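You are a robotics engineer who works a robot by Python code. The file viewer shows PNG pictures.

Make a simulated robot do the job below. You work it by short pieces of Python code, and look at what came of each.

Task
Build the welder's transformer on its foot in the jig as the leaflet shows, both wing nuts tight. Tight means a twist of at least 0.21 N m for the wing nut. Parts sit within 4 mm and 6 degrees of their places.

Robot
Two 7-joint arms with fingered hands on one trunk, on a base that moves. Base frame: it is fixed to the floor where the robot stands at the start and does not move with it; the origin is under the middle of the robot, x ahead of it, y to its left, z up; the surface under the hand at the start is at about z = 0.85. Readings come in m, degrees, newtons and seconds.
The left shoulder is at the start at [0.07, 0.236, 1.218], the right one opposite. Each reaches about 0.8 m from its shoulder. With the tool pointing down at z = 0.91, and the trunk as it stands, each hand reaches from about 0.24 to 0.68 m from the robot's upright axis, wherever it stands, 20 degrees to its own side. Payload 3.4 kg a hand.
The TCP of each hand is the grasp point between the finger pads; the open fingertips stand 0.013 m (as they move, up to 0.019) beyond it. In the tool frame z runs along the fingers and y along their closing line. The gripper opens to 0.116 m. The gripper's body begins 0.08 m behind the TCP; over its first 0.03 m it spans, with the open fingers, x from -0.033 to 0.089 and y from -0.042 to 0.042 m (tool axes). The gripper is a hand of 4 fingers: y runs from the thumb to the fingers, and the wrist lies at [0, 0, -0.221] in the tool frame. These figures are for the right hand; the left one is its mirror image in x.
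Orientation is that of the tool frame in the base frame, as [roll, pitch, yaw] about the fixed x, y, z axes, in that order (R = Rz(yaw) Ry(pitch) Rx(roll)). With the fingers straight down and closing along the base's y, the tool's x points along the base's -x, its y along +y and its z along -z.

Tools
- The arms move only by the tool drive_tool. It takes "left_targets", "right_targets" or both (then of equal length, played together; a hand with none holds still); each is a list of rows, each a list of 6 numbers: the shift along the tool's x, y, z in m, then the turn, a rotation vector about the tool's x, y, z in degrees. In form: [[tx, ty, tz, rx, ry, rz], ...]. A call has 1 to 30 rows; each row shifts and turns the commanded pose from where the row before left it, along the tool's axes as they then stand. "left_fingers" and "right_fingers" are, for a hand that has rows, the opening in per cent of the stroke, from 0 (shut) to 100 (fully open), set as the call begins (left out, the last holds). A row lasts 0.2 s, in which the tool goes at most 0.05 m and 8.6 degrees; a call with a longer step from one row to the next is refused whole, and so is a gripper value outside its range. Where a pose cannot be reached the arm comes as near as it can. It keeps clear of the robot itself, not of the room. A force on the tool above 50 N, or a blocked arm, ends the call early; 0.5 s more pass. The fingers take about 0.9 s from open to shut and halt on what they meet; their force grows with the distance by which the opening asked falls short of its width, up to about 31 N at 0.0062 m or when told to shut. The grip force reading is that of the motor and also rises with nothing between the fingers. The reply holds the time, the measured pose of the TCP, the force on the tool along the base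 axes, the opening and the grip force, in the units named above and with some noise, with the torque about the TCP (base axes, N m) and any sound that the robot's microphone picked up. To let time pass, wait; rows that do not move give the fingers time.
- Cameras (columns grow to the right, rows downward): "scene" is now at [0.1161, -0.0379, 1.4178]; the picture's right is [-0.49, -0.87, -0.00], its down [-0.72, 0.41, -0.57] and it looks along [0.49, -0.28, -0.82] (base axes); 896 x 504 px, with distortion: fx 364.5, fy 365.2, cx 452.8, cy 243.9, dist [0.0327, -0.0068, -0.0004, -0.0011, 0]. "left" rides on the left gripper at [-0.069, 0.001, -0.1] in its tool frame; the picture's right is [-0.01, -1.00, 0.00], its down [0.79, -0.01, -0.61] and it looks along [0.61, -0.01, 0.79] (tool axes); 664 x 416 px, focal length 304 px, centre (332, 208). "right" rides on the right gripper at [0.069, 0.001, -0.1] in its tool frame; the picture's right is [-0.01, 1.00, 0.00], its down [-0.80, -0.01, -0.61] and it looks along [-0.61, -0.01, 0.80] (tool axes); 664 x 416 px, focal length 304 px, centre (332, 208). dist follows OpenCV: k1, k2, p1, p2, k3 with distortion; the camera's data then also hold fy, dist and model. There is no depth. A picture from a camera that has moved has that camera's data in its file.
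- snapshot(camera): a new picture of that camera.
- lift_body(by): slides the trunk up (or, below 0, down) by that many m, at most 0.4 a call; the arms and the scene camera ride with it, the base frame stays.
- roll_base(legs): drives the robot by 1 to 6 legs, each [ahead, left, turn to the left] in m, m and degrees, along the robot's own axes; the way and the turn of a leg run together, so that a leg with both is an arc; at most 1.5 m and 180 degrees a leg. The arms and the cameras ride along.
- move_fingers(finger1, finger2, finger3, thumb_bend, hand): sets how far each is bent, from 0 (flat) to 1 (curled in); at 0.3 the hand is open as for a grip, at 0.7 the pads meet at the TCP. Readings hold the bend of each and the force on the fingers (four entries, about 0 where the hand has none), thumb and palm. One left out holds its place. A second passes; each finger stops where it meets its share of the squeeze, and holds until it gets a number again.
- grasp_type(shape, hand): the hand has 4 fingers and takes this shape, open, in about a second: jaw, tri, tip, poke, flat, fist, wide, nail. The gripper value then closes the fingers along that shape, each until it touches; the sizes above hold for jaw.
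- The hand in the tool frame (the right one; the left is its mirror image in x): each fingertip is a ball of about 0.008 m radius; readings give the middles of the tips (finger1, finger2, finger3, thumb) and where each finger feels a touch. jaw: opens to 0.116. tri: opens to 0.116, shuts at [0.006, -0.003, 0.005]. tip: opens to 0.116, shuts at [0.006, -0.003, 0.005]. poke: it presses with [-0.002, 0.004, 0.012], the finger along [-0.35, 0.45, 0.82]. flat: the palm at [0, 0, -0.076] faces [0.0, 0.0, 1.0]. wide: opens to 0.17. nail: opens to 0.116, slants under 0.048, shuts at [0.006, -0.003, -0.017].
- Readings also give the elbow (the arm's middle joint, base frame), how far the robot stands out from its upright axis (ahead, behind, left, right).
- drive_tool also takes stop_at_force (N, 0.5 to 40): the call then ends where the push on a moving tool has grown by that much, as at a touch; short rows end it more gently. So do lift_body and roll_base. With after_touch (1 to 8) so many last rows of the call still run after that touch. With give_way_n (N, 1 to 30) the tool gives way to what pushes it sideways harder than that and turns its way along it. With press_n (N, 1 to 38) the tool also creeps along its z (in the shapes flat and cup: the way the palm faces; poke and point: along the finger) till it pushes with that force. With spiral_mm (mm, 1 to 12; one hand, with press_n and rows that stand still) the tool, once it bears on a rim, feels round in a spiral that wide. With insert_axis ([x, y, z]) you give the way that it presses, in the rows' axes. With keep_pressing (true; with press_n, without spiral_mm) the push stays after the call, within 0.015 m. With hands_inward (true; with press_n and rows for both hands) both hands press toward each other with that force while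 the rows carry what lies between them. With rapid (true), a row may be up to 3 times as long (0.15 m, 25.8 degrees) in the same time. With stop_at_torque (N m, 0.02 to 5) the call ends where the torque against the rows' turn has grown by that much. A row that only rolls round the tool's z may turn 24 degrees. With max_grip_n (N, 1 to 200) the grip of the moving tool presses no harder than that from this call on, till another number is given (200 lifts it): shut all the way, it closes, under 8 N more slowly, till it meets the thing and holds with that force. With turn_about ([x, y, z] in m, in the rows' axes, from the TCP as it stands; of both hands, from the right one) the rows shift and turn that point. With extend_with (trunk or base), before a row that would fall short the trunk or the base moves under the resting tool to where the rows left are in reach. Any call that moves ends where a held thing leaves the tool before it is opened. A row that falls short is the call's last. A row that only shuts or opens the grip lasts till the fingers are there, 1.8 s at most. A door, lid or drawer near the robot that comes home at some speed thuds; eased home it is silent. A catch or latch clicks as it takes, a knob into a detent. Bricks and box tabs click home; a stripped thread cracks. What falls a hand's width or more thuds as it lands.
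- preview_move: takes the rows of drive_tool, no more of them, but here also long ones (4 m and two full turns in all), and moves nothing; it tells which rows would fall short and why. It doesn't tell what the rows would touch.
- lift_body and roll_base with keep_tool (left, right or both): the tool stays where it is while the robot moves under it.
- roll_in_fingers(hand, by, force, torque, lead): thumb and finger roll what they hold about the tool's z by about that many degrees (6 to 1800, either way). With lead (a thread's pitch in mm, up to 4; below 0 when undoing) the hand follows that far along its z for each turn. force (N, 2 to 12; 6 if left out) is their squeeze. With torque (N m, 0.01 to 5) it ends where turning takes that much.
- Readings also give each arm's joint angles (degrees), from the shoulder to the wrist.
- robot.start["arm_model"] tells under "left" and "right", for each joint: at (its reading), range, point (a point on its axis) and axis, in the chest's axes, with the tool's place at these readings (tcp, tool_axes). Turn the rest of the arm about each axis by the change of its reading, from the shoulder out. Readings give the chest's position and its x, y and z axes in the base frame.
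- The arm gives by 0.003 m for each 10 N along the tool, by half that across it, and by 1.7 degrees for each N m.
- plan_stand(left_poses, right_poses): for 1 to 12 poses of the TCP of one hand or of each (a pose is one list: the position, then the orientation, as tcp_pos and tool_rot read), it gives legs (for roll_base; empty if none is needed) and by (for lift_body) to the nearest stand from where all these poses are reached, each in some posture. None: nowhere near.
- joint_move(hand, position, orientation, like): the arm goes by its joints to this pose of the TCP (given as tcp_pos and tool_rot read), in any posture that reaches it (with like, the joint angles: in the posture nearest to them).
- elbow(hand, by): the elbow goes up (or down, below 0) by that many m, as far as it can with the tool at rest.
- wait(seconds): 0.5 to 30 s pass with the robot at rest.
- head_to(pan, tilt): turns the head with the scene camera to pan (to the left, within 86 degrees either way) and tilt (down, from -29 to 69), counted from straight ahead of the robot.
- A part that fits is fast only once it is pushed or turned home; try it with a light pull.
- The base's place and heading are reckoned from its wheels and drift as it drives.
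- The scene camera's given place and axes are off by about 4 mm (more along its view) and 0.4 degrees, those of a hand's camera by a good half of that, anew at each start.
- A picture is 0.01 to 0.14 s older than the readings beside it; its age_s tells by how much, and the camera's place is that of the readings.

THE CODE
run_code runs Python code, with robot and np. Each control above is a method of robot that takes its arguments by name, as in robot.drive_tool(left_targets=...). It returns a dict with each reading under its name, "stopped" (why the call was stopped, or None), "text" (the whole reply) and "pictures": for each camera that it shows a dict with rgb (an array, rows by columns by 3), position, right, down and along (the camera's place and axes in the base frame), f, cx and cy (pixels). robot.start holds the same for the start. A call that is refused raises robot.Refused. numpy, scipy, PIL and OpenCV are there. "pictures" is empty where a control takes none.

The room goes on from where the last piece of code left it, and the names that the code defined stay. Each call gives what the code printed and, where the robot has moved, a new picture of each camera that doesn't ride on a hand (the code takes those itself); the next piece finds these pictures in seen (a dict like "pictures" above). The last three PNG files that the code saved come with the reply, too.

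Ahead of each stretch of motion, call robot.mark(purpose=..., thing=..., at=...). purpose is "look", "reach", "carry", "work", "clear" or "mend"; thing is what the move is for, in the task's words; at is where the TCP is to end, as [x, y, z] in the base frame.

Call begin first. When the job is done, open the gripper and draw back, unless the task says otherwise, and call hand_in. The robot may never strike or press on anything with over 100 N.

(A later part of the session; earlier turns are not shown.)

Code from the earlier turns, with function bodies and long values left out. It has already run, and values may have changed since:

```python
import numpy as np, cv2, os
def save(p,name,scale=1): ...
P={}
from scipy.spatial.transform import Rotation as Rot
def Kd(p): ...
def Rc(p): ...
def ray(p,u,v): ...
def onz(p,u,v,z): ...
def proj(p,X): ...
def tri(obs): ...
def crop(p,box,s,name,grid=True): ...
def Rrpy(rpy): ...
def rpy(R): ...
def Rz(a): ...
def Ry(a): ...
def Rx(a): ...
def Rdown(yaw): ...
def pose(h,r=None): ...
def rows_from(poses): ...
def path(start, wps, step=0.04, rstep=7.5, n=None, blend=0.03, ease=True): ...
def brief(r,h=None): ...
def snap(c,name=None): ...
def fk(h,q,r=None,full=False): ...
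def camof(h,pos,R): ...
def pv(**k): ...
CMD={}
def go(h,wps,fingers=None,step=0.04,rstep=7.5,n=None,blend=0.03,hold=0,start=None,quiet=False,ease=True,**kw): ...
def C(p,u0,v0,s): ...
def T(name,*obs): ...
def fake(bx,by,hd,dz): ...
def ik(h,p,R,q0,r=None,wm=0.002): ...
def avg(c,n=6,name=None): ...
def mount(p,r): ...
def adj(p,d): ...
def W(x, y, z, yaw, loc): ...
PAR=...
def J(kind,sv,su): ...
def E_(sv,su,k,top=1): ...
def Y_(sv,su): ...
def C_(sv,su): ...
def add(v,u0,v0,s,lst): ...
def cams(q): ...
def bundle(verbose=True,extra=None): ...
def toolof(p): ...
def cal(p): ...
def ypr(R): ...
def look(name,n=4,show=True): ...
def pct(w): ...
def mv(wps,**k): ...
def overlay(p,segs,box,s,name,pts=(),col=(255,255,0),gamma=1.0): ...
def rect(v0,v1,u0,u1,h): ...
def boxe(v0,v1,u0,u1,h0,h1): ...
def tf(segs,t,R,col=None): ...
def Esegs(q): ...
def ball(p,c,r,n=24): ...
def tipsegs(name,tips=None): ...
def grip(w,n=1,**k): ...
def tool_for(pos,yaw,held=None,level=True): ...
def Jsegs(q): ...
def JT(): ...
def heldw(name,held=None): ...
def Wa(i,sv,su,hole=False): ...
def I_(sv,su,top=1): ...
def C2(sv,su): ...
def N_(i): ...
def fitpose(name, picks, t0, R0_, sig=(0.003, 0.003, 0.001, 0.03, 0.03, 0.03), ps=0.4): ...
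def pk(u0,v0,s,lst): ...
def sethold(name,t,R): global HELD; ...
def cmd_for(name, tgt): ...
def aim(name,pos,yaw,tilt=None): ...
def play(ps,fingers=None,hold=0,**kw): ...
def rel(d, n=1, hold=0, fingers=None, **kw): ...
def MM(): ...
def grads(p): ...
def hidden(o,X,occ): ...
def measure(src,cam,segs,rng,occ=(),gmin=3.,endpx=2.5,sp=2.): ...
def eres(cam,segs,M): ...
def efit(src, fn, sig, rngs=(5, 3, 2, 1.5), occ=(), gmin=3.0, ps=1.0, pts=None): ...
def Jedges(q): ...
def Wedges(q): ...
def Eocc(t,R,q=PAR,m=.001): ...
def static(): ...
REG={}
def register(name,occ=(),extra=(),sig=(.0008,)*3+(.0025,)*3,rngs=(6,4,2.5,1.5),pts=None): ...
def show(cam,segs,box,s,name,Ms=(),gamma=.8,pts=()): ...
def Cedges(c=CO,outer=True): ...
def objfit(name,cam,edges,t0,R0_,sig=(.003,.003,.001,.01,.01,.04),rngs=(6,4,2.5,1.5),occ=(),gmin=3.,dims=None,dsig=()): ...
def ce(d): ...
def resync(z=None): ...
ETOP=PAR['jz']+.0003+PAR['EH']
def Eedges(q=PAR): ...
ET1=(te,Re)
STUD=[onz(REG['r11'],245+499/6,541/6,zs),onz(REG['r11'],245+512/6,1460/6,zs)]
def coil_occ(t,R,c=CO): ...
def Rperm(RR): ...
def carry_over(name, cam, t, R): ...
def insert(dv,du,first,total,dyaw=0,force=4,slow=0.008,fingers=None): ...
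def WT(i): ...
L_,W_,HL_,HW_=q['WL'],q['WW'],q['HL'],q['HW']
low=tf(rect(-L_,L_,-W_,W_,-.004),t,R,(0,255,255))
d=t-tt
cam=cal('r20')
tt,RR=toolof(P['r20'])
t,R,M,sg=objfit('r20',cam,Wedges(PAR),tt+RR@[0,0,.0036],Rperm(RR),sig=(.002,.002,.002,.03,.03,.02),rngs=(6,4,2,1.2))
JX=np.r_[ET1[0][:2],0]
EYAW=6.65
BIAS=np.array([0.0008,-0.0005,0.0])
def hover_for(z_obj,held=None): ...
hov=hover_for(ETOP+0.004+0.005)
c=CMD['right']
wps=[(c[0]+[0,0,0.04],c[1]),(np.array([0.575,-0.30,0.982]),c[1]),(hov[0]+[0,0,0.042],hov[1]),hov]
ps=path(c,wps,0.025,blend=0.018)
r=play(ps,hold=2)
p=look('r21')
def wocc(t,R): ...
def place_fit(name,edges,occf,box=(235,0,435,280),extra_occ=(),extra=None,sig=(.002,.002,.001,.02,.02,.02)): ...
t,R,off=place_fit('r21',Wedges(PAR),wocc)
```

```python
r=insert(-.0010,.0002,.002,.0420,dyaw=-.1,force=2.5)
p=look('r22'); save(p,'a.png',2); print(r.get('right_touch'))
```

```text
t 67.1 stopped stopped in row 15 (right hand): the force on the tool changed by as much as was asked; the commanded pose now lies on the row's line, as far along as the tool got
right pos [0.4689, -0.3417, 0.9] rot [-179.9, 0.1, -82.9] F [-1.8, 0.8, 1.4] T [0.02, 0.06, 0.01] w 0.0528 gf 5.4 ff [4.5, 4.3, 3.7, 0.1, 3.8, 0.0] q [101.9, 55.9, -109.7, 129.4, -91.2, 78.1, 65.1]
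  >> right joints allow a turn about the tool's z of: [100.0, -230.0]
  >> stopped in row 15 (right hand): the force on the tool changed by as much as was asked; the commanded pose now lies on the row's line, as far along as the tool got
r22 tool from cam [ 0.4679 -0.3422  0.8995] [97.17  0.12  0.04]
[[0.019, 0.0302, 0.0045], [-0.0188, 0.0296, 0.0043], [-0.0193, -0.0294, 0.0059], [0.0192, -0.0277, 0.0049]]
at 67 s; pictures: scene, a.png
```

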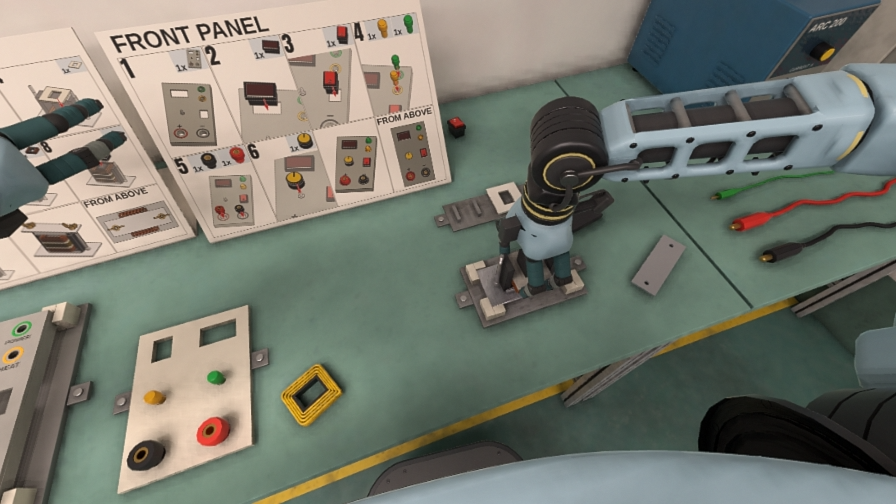

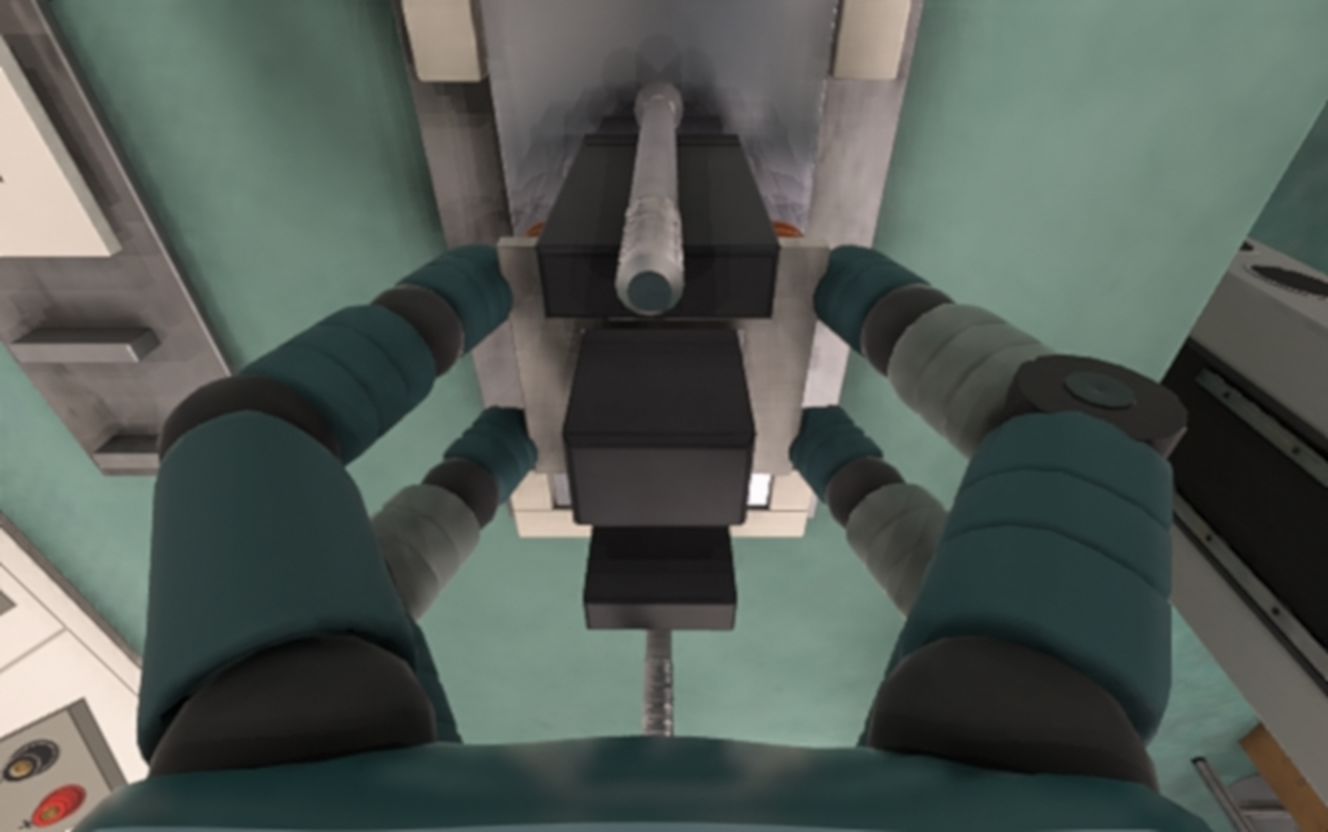

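```python
robot.mark(purpose="clear",thing="washer",at=[0.469,-0.341,0.98])
r=grip(0.074)
c=CMD['right']
g=np.array([PAR['yx'],PAR['yy'],0.864])
for yaw in (90+PAR['yyaw'],):
    Rg=Rdown(yaw)
    wps=[(np.r_[c[0][:2],0.988],c[1]),(np.array([0.43,-0.2,0.985]),Rdown(75)),(g+[0,0,0.065],Rg),(g+[0,0,0.026],Rg),(g,Rg)]
    ps=path(c,wps,0.035,blend=0.022); print(yaw,len(ps),pv(right_targets=rows_from(ps)))
```

```text
t 68.2 stopped None
right pos [0.4694, -0.3421, 0.8996] rot [-179.8, 0.1, -82.9] F [0.4, -0.5, -0.1] T [-0.01, 0.0, 0.0] w 0.0759 gf 0.1 ff [0.0, 0.1, 0.0, 0.0, 0.1, 0.0] q [101.9, 56.0, -109.7, 129.4, -91.3, 78.0, 65.1]
  >> right joints allow a turn about the tool's z of: [100.0, -230.0]
33.20987234689275 17 every row is in reach
at 68 s; pictures: scene
```

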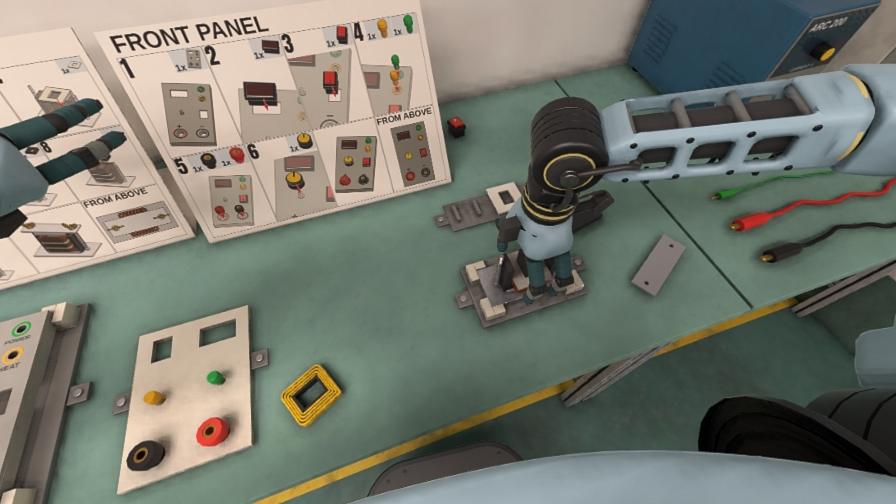

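```python
ps=path(c,wps[:-1],0.035,blend=0.022)
print([ (x[0].round(3).tolist()) for x in ps[:7]])
robot.mark(purpose="reach",thing="yellow coil",at=list(map(float,g)))
r=play(ps,hold=1)
p=look('r23'); cam=cal('r23');tt,RR=toolof(P['r23'])
t,R,M,sg=objfit('r23',cam,Cedges(outer=False),np.array([PAR['yx'],PAR['yy'],PAR['yz']]),Rz(PAR['yyaw']),rngs=(4,3,2,1.5))
show(cam,sg,(0,0,664,416),2,'a.png',[M],gamma=1);print('in tool',RR.T@(t-tt))
show(cam,sg,(250,80,410,215),8,'b.png',[M])
```

```text
[[0.468, -0.341, 0.9], [0.468, -0.341, 0.915], [0.468, -0.341, 0.945], [0.467, -0.339, 0.977], [0.461, -0.316, 0.987], [0.452, -0.283, 0.987], [0.443, -0.25, 0.986]]
t 71.6 stopped None
right pos [0.3703, -0.0226, 0.8894] rot [179.8, 0.1, -146.7] F [0.7, -0.1, 0.8] T [0.03, -0.03, 0.0] w 0.0762 gf 0.0 ff [0.0, 0.0, 0.1, 0.0, 0.1, 0.0] q [104.8, -15.2, -106.4, 96.9, -77.5, 68.3, 164.1]
  >> right joints allow a turn about the tool's z of: [10.0, -330.0]
r23 tool from cam [ 0.3701 -0.0237  0.8896] [33.35 -0.01  0.31]
obj [ 0.3698 -0.0239  0.8625] yaw -56.87 lean [ 0.07 -0.08] | shift [0.18 0.45 0.41] [-0.02  0.11 -0.08] dims [] sd [0.07 0.2  0.37] [0.39 0.5  0.32] n 203 mad 0.07
in tool [ 0.0004 -0.0001  0.0271]
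at 72 s; pictures: scene, a.png, b.png
```

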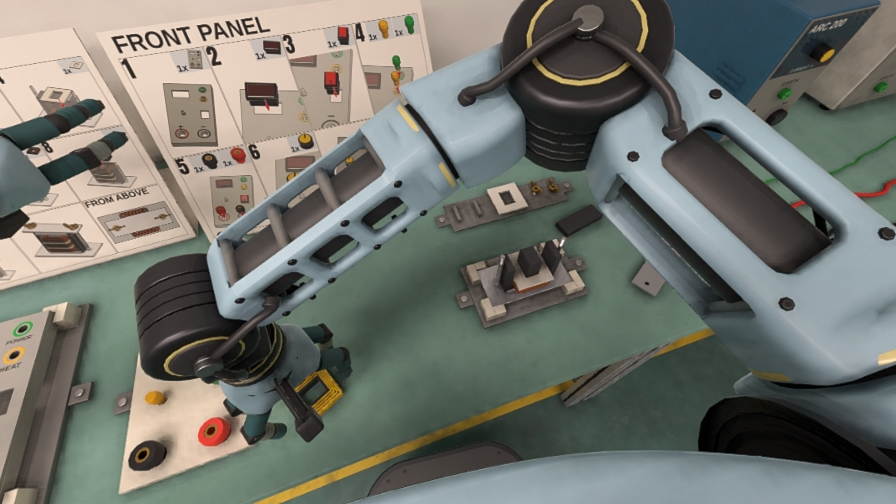

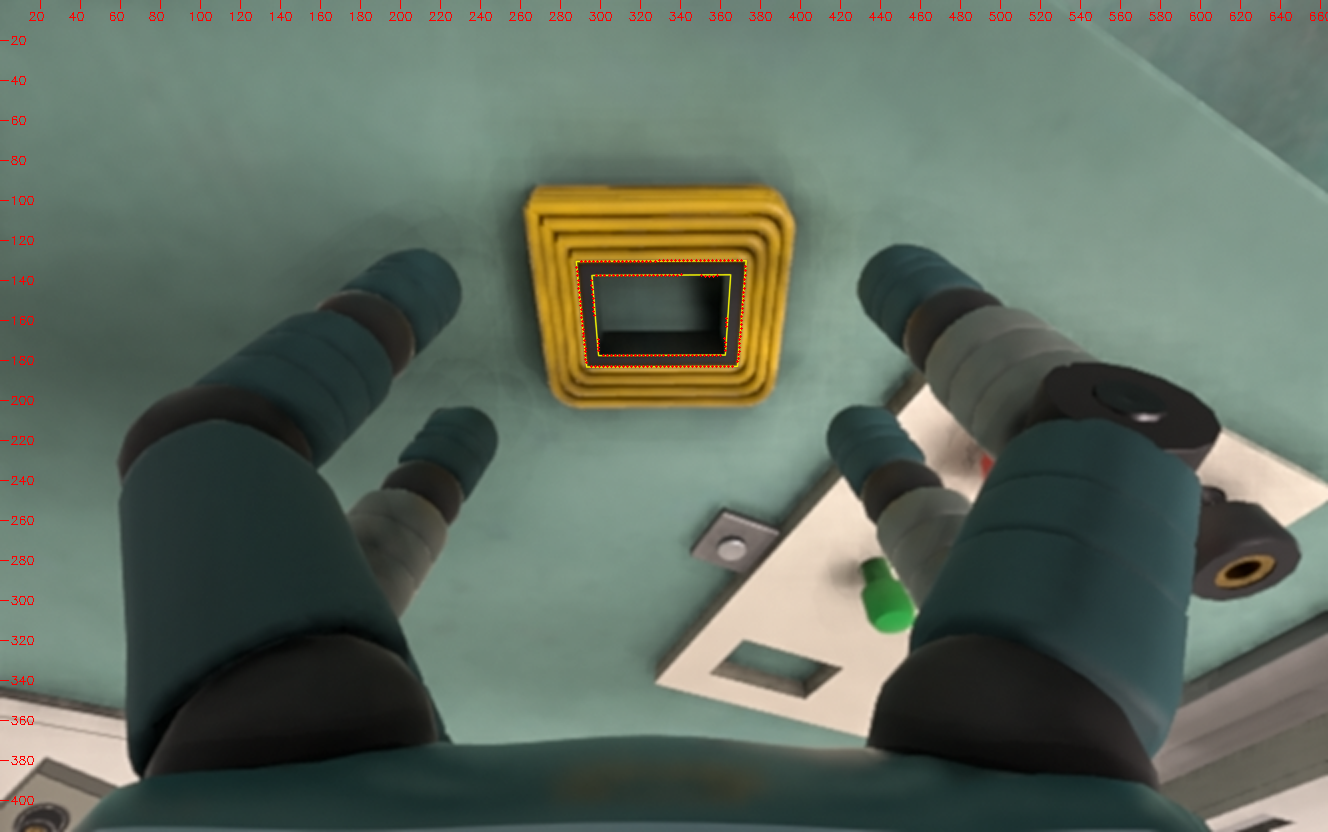

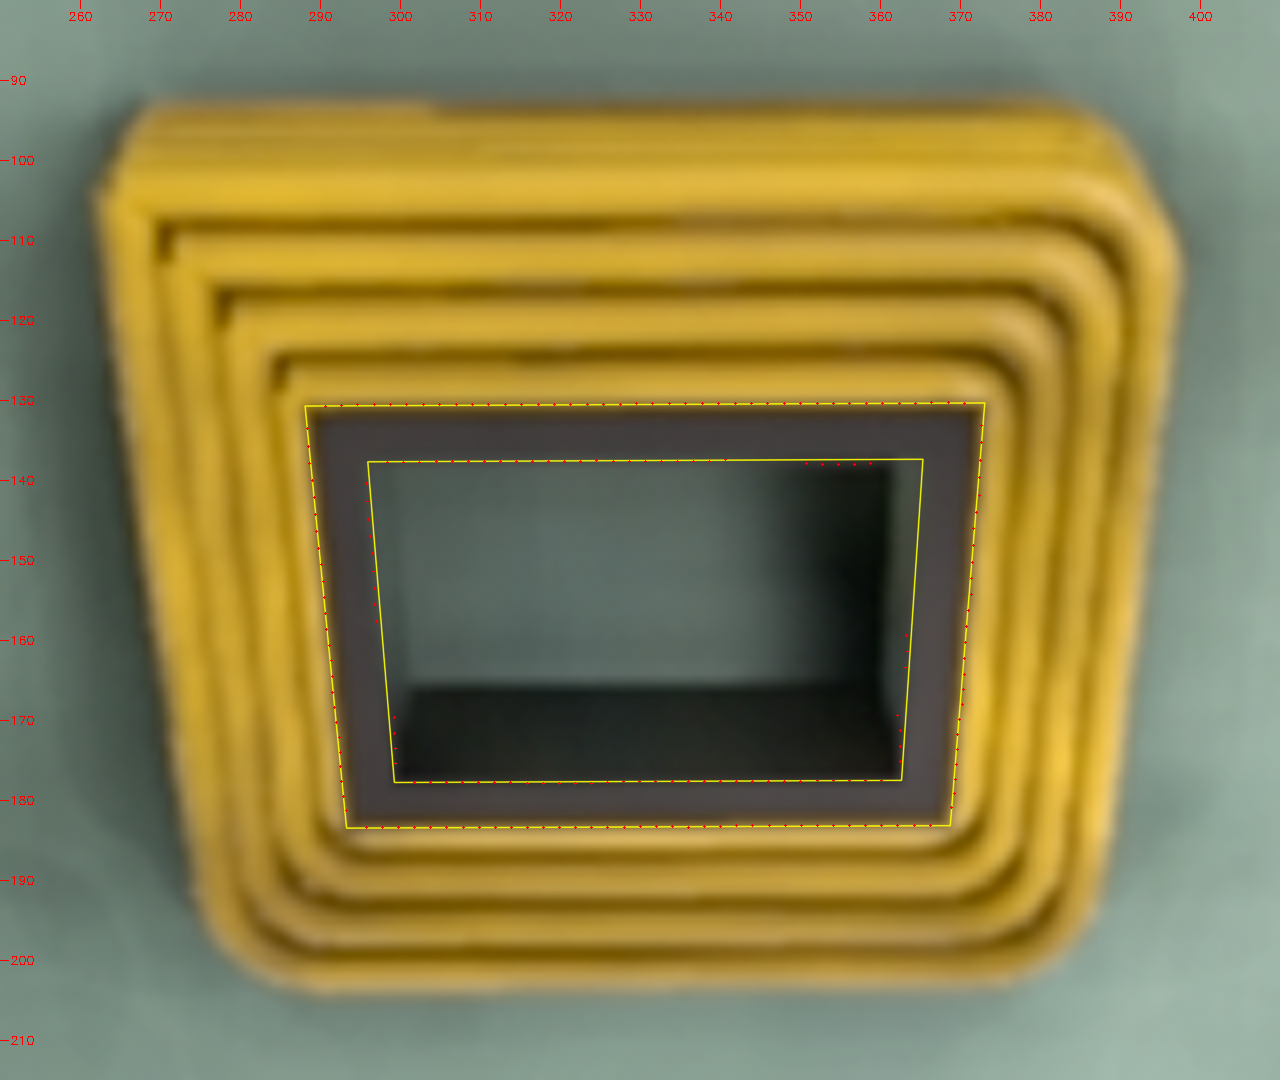

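```python
c=CMD['right']; d=t-tt; d[2]=-0.0262
r=play(path(c,[(c[0]+d,c[1])],n=5),fingers=0.070)
r=grip(0.0,n=2,max_grip_n=14)
p=look('r24'); print(r['right_fingertips'],r.get('right_touch'))
cam=cal('r24');tt,RR=toolof(P['r24'])
t,R,M,sg=objfit('r24',cam,Cedges(outer=False),tt+RR@[0,0,.0008],Rperm(RR),rngs=(5,3,2,1.5))
show(cam,sg+tipsegs('r24'),(210,100,450,260),5,'a.png',[M]); print('in tool',RR.T@(t-tt))
```

```text
t 73.0 stopped None
right pos [0.3699, -0.024, 0.8647] rot [179.8, 0.1, -146.7] F [0.4, -0.8, 0.4] T [0.0, -0.03, -0.03] w 0.0716 gf 0.1 ff [0.0, 0.0, 0.6, 0.0, 0.0, 0.0] q [102.5, -16.6, -109.7, 95.7, -79.6, 65.7, 164.5]
  >> right joints allow a turn about the tool's z of: [10.0, -330.0]
t 74.0 stopped None
right pos [0.37, -0.0243, 0.865] rot [179.9, 0.1, -146.7] F [0.6, -0.8, 2.2] T [-0.07, -0.04, 0.02] w 0.0553 gf 8.4 ff [0.7, 1.0, 1.4, 0.0, 2.8, 0.1] q [102.6, -16.6, -109.7, 95.7, -79.6, 65.8, 164.5]
  >> right joints allow a turn about the tool's z of: [10.0, -330.0]
r24 tool from cam [ 0.3701 -0.0244  0.865 ] [33.22 -0.12  0.11]
[[0.0189, 0.0359, 0.0052], [-0.0188, 0.0368, 0.0047], [-0.0189, -0.0362, 0.0052], [0.0177, -0.0364, 0.0051]] [[0.0194, 0.0296, 0.0051], [-0.0202, 0.0292, 0.0046], [-0.018, -0.0338, 0.0096], [0.0198, -0.0338, 0.0085]]
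obj [ 0.3695 -0.0252  0.8639] yaw -56.95 lean [ 0.19 -0.07] | shift [ 0.35 -0.92 -0.22] [-0.07  0.01 -0.17] dims [] sd [0.06 0.17 0.26] [0.31 0.44 0.29] n 237 mad 0.12
in tool [ 0.0009 -0.0004  0.001 ]
at 74 s; pictures: scene, a.png
```

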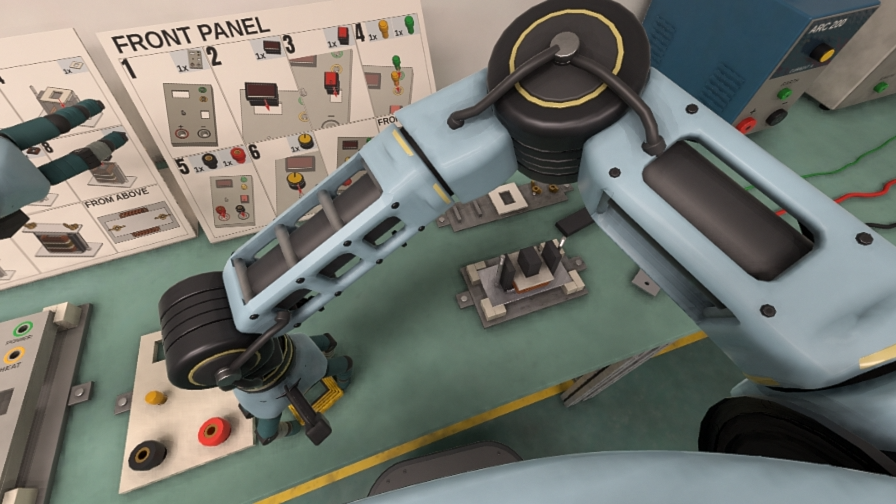

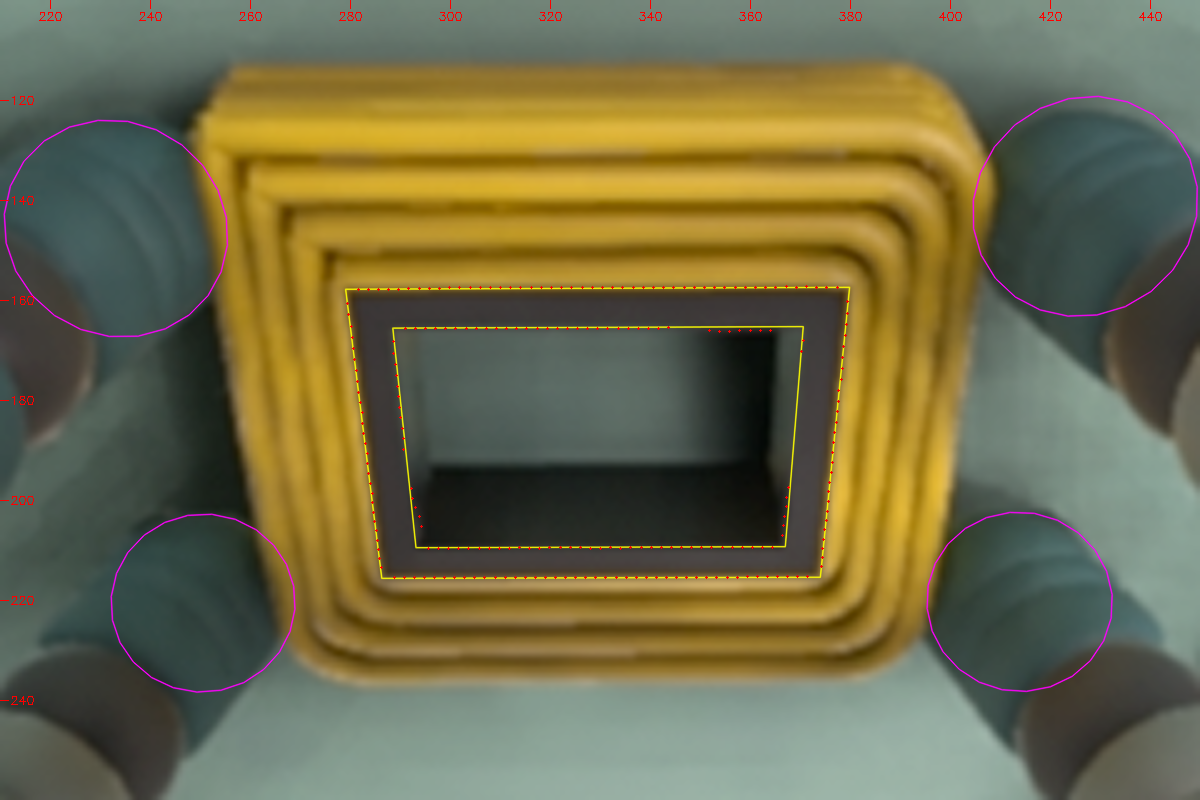

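```python
r=rel([0,0,0.0005],hold=2); print(r['right_fingertips'],r.get('right_touch'))
p=look('r24')
cam=cal('r24');tt,RR=toolof(P['r24'])
t,R,M,sg=objfit('r24',cam,Cedges(outer=False),tt+RR@[0,0,.0008],Rperm(RR),rngs=(5,3,2,1.5)); print('in tool',RR.T@(t-tt))
```

```text
t 74.7 stopped None
right pos [0.3699, -0.0241, 0.8646] rot [179.9, 0.1, -146.7] F [0.7, -0.5, 0.6] T [-0.02, -0.03, 0.03] w 0.0528 gf 14.3 ff [12.2, 12.3, 13.1, 0.1, 12.3, 0.1] q [102.5, -16.6, -109.7, 95.8, -79.7, 65.7, 164.6]
  >> right joints allow a turn about the tool's z of: [10.0, -330.0]
[[0.0188, 0.0341, 0.0047], [-0.0191, 0.0333, 0.0055], [-0.0192, -0.0354, 0.005], [0.0176, -0.0348, 0.004]] [[0.0189, 0.0273, 0.004], [-0.0179, 0.0278, 0.0052], [-0.0181, -0.0299, 0.005], [0.0173, -0.0299, 0.0034]]
r24 tool from cam [ 0.37   -0.0241  0.8645] [33.2  -0.13  0.19]
obj [ 0.3698 -0.0252  0.8639] yaw -56.94 lean [ 0.2  -0.06] | shift [ 0.79 -0.81  0.22] [-0.13 -0.07 -0.14] dims [] sd [0.06 0.18 0.26] [0.31 0.44 0.3 ] n 237 mad 0.12
in tool [ 0.0008 -0.0008  0.0006]
at 75 s; pictures: scene
```

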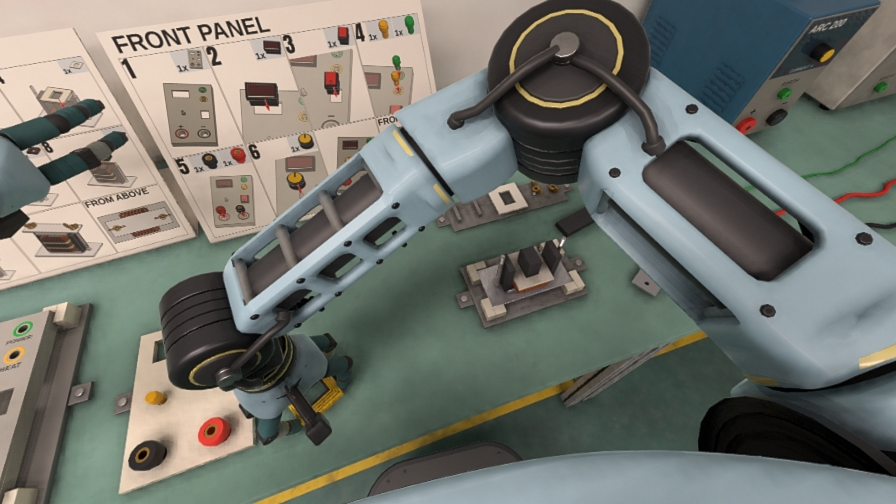

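```python
sethold('r24',t,R)
BIAS=np.array([0.0016,-0.0003,0.0])
hov=hover_for(ETOP+0.012+0.005); c=CMD['right']
wps=[(c[0]+[0,0,0.055],c[1]),(np.array([0.425,-0.19,0.985]),Rdown(72)),(hov[0]+[0,0,0.042],hov[1]),hov]
ps=path(c,wps,0.033,blend=0.02)
print(hov[0],pv(right_targets=rows_from(ps)))
robot.mark(purpose="carry",thing="yellow coil",at=list(map(float,[hov[0][0],hov[0][1],0.910])))
r=play(ps,hold=2)
p=look('r25')
def core_refit(name):
    # the core itself against the registered camera, as a check on the side offset
    cam=REG[name]
    te,Re,M,sg=objfit(name,cam,Eedges(),*ET1,sig=(.001,.0004,.0002,.001,.001,.006),rngs=(3,2,1.5),occ=Eocc(*ET1,m=0)+OCC)
    return te,Re
t,R,off=place_fit('r25',Cedges(outer=False),coil_occ)
OCC=coil_occ(t,R); te,Re=core_refit('r25'); print('off to refit core',(Re.T@(t-te)).round(4))
```

```text
[ 0.4666 -0.3402  0.9469] every row is in reach
t 78.4 stopped None
right pos [0.4669, -0.3421, 0.9468] rot [179.8, 0.0, -83.2] F [-0.7, -0.3, -1.3] T [0.01, -0.01, 0.0] w 0.0529 gf 13.9 ff [12.1, 12.2, 12.0, 0.1, 12.3, 0.0] q [106.9, 56.7, -105.3, 129.8, -83.5, 83.3, 64.3]
  >> right joints allow a turn about the tool's z of: [110.0, -230.0]
r25 tool from cam [ 0.4677 -0.3415  0.946 ] [96.83 -0.17 -0.05]
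r25 reg mm [ 0.73  0.19 -0.19] deg [ 0.02  0.15 -0.  ] n 237 mad 0.21
obj [ 0.469  -0.3421  0.9453] yaw 6.76 lean [0.22 0.4 ] | shift [-0.02 -0.04  0.16] [-0.19  0.04 -0.01] dims [] sd [0.06 0.18 0.27] [0.34 0.57 0.34] n 251 mad 0.1
thing - core [-0.0002 -0.0009  0.0738] z 0.9453
obj [ 0.4687 -0.3413  0.8716] yaw 6.53 lean [-0.    0.02] | shift [-0.4  -0.06  0.07] [-0.01 -0.    0.03] dims [] sd [0.21 0.11 0.19] [0.06 0.06 0.28] n 68 mad 0.12
off to refit core [ 0.0002 -0.0009  0.0737]
at 78 s; pictures: scene, b.png
```

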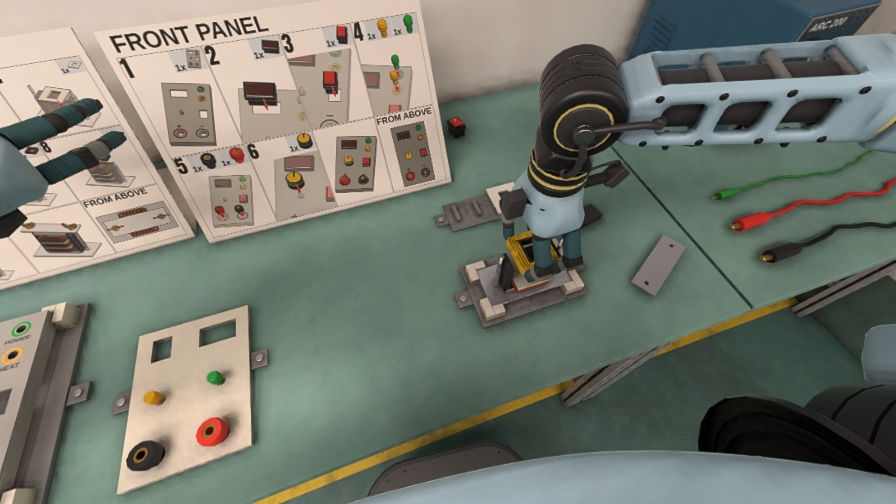

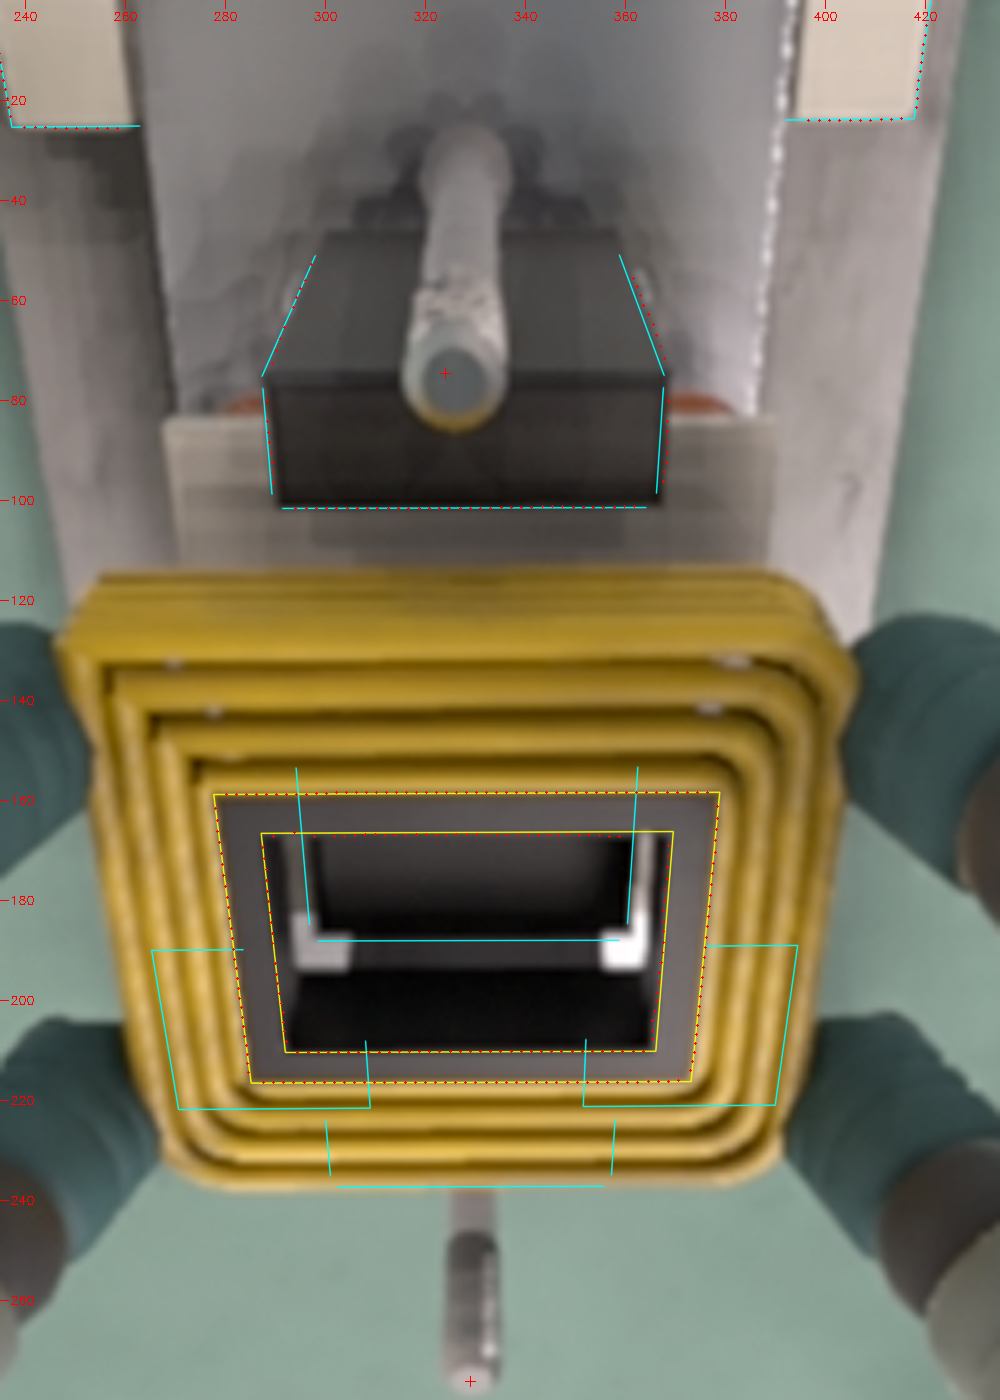

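```python
ET1=(te,Re); JX=np.r_[te[:2],0]
r=insert(-.0002,.0008,.002,.0395,dyaw=-.15,force=4)
p=look('r26'); save(p,'a.png',2); print(r.get('right_touch'))
```

```text
t 81.7 stopped stopped in row 14 (right hand): the force on the tool changed by as much as was asked; the commanded pose now lies on the row's line, as far along as the tool got
right pos [0.4673, -0.3397, 0.9122] rot [179.8, 0.1, -83.2] F [0.2, 0.4, -2.0] T [0.01, 0.02, -0.03] w 0.0529 gf 14.1 ff [12.3, 12.9, 12.7, 0.0, 12.6, 0.1] q [102.7, 56.0, -107.9, 129.8, -89.2, 79.8, 65.4]
  >> right joints allow a turn about the tool's z of: [100.0, -230.0]
  >> stopped in row 14 (right hand): the force on the tool changed by as much as was asked; the commanded pose now lies on the row's line, as far along as the tool got
r26 tool from cam [ 0.4666 -0.3417  0.9121] [96.94 -0.07  0.04]
[[0.0189, 0.0276, 0.0037], [-0.0189, 0.0283, 0.0055], [-0.0194, -0.0301, 0.0045], [0.018, -0.0297, 0.004]]
at 82 s; pictures: scene, a.png
```

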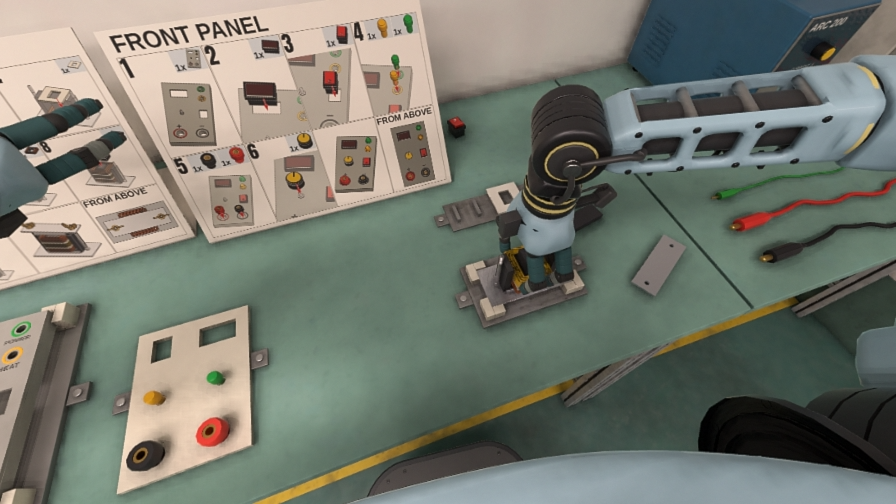

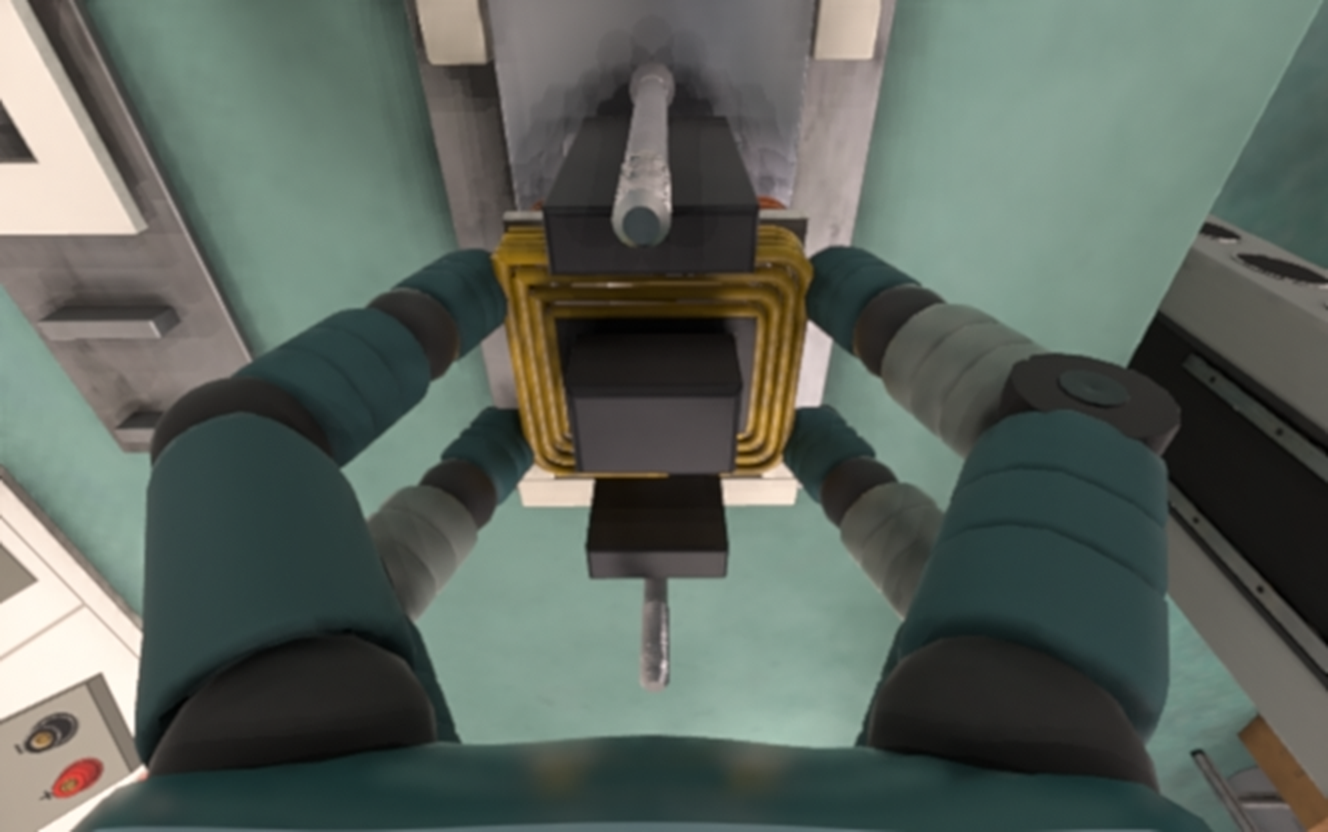

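```python
r=rel([0,0,-0.0008],fingers=0.072,hold=1)
robot.mark(purpose="clear",thing="yellow coil",at=[0.467,-0.340,0.98])
c=CMD['right']
g=np.array([PAR['w2x']-.0005,PAR['w2y'],0.8700]);Rg=Rdown(90+PAR['w2yaw'])
wps=[(np.r_[c[0][:2],0.985],c[1]),(g+[0,0,0.085],Rg),(g+[0,0,0.02],Rg)]
ps=path(c,wps,0.03,blend=0.02)
print(pv(right_targets=rows_from(ps)))
robot.mark(purpose="reach",thing="washer",at=list(map(float,g)))
r=play(ps,hold=1)
p=look('r27'); save(p,'a.png',2)
cam=cal('r27');tt,RR=toolof(P['r27'])
t,R,M,sg=objfit('r27',cam,Wedges(PAR),*WT(2),sig=(.002,.002,.002,.004,.004,.02),rngs=(6,4,2,1.2))
print('in tool',RR.T@(t-tt))
```

```text
t 82.8 stopped None
right pos [0.467, -0.3401, 0.9118] rot [179.8, 0.0, -83.2] F [0.1, -0.3, -0.8] T [-0.02, 0.03, 0.03] w 0.0717 gf 0.1 ff [0.0, 0.1, 0.1, 0.0, 0.2, 0.0] q [102.6, 56.1, -107.9, 129.8, -89.3, 79.8, 65.4]
  >> right joints allow a turn about the tool's z of: [100.0, -230.0]
every row is in reach
t 85.7 stopped None
right pos [0.6272, -0.3625, 0.89] rot [179.8, 0.0, -83.2] F [-0.2, -0.1, -0.5] T [-0.01, 0.01, 0.01] w 0.0717 gf 0.0 ff [0.0, 0.1, 0.0, 0.0, 0.0, 0.0] q [95.1, 40.1, -104.8, 87.9, -85.5, 78.7, 39.8]
  >> right joints allow a turn about the tool's z of: [130.0, -210.0]
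r27 tool from cam [ 0.6276 -0.3638  0.8897] [96.85 -0.28  0.01]
obj [ 0.627  -0.3632  0.8649] yaw 6.84 lean [ 0.01 -0.13] | shift [-0.99 -0.19 -1.71] [ 0.13 -0.   -0.01] dims [] sd [0.05 0.09 0.17] [0.17 0.2  0.14] n 325 mad 0.12
in tool [-0.0006  0.0004  0.0247]
at 86 s; pictures: scene, a.png
```

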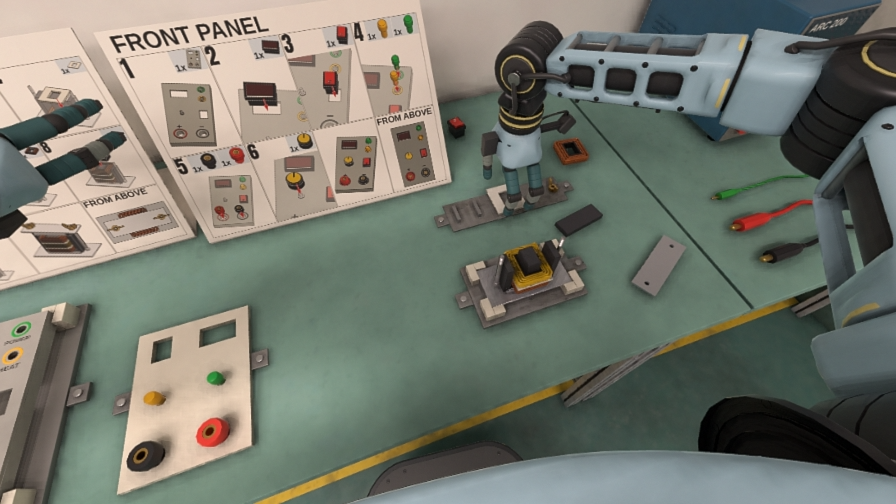

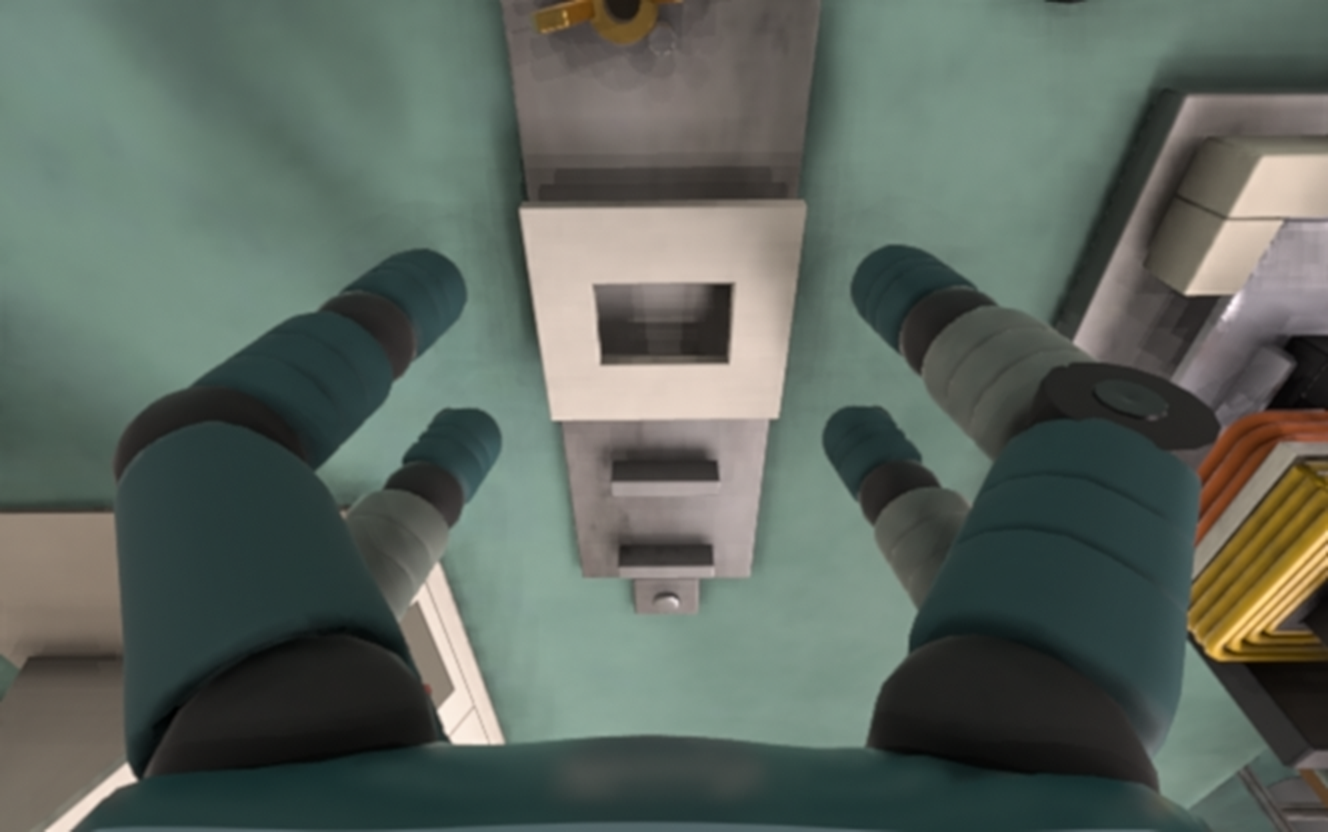

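```python
c=CMD['right']; d=t-tt; d[2]=-0.0207
r=play(path(c,[(c[0]+d,c[1])],n=4),fingers=0.068)
p=look('r28');cam=cal('r28');tt,RR=toolof(P['r28'])
t,R,M,sg=objfit('r28',cam,Wedges(PAR),tt+RR@[0,0,.0036],Rperm(RR),sig=(.002,.002,.002,.01,.01,.02),rngs=(6,4,2,1.2))
it=RR.T@(t-tt); print('in tool',it)
if 0.0029<it[2]<0.0046:
    r=grip(0.0,n=3,max_grip_n=5); print(r['right_fingertips'],r.get('right_touch'))
    p=look('r29');cam=cal('r29');tt,RR=toolof(P['r29'])
    t,R,M,sg=objfit('r29',cam,Wedges(PAR),tt+RR@it,Rperm(RR),sig=(.002,.002,.002,.03,.03,.02),rngs=(6,4,2,1.2)); print('in tool',RR.T@(t-tt))
show(cam,sg,(190,100,470,260),4,'a.png',[M])
```

```text
t 87.0 stopped None
right pos [0.6279, -0.3627, 0.8683] rot [179.9, 0.0, -83.2] F [0.2, -0.2, 0.7] T [-0.02, -0.01, 0.0] w 0.0673 gf 0.0 ff [0.0, 0.0, 0.0, 0.1, 0.1, 0.0] q [93.4, 39.7, -106.3, 87.4, -86.6, 76.0, 39.8]
  >> right joints allow a turn about the tool's z of: [130.0, -210.0]
r28 tool from cam [ 0.6281 -0.3639  0.8702] [96.79 -0.18 -0.07]
obj [ 0.6281 -0.3626  0.8669] yaw 6.79 lean [ 0.13 -0.05] | shift [0.21 1.32 0.34] [ 0.11 -0.06  0.01] dims [] sd [0.05 0.08 0.13] [0.16 0.27 0.13] n 363 mad 0.08
in tool [-0.0013 -0.0002  0.0033]
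t 88.2 stopped None
right pos [0.628, -0.3627, 0.8685] rot [179.8, 0.0, -83.2] F [0.2, 0.1, 0.9] T [0.04, 0.0, 0.03] w 0.0538 gf 5.0 ff [4.1, 3.8, 4.0, 0.1, 4.1, 0.1] q [93.4, 39.7, -106.3, 87.4, -86.6, 76.1, 39.8]
  >> right joints allow a turn about the tool's z of: [130.0, -210.0]
[[0.0192, 0.036, 0.0056], [-0.0179, 0.0348, 0.0056], [-0.0195, -0.035, 0.005], [0.0177, -0.0344, 0.0043]] [[0.0198, 0.0303, 0.0049], [-0.0193, 0.029, 0.0053], [-0.0197, -0.0297, 0.0046], [0.0177, -0.0278, 0.0039]]
r29 tool from cam [ 0.6281 -0.3639  0.8704] [96.78 -0.19 -0.05]
obj [ 0.6276 -0.3625  0.8668] yaw 6.37 lean [-0.54  0.01] | shift [-0.51  0.08 -0.36] [-0.05 -0.73 -0.41] dims [] sd [0.06 0.1  0.16] [0.19 0.37 0.19] n 326 mad 0.09
in tool [-0.0014  0.0003  0.0036]
at 88 s; pictures: scene, a.png
```

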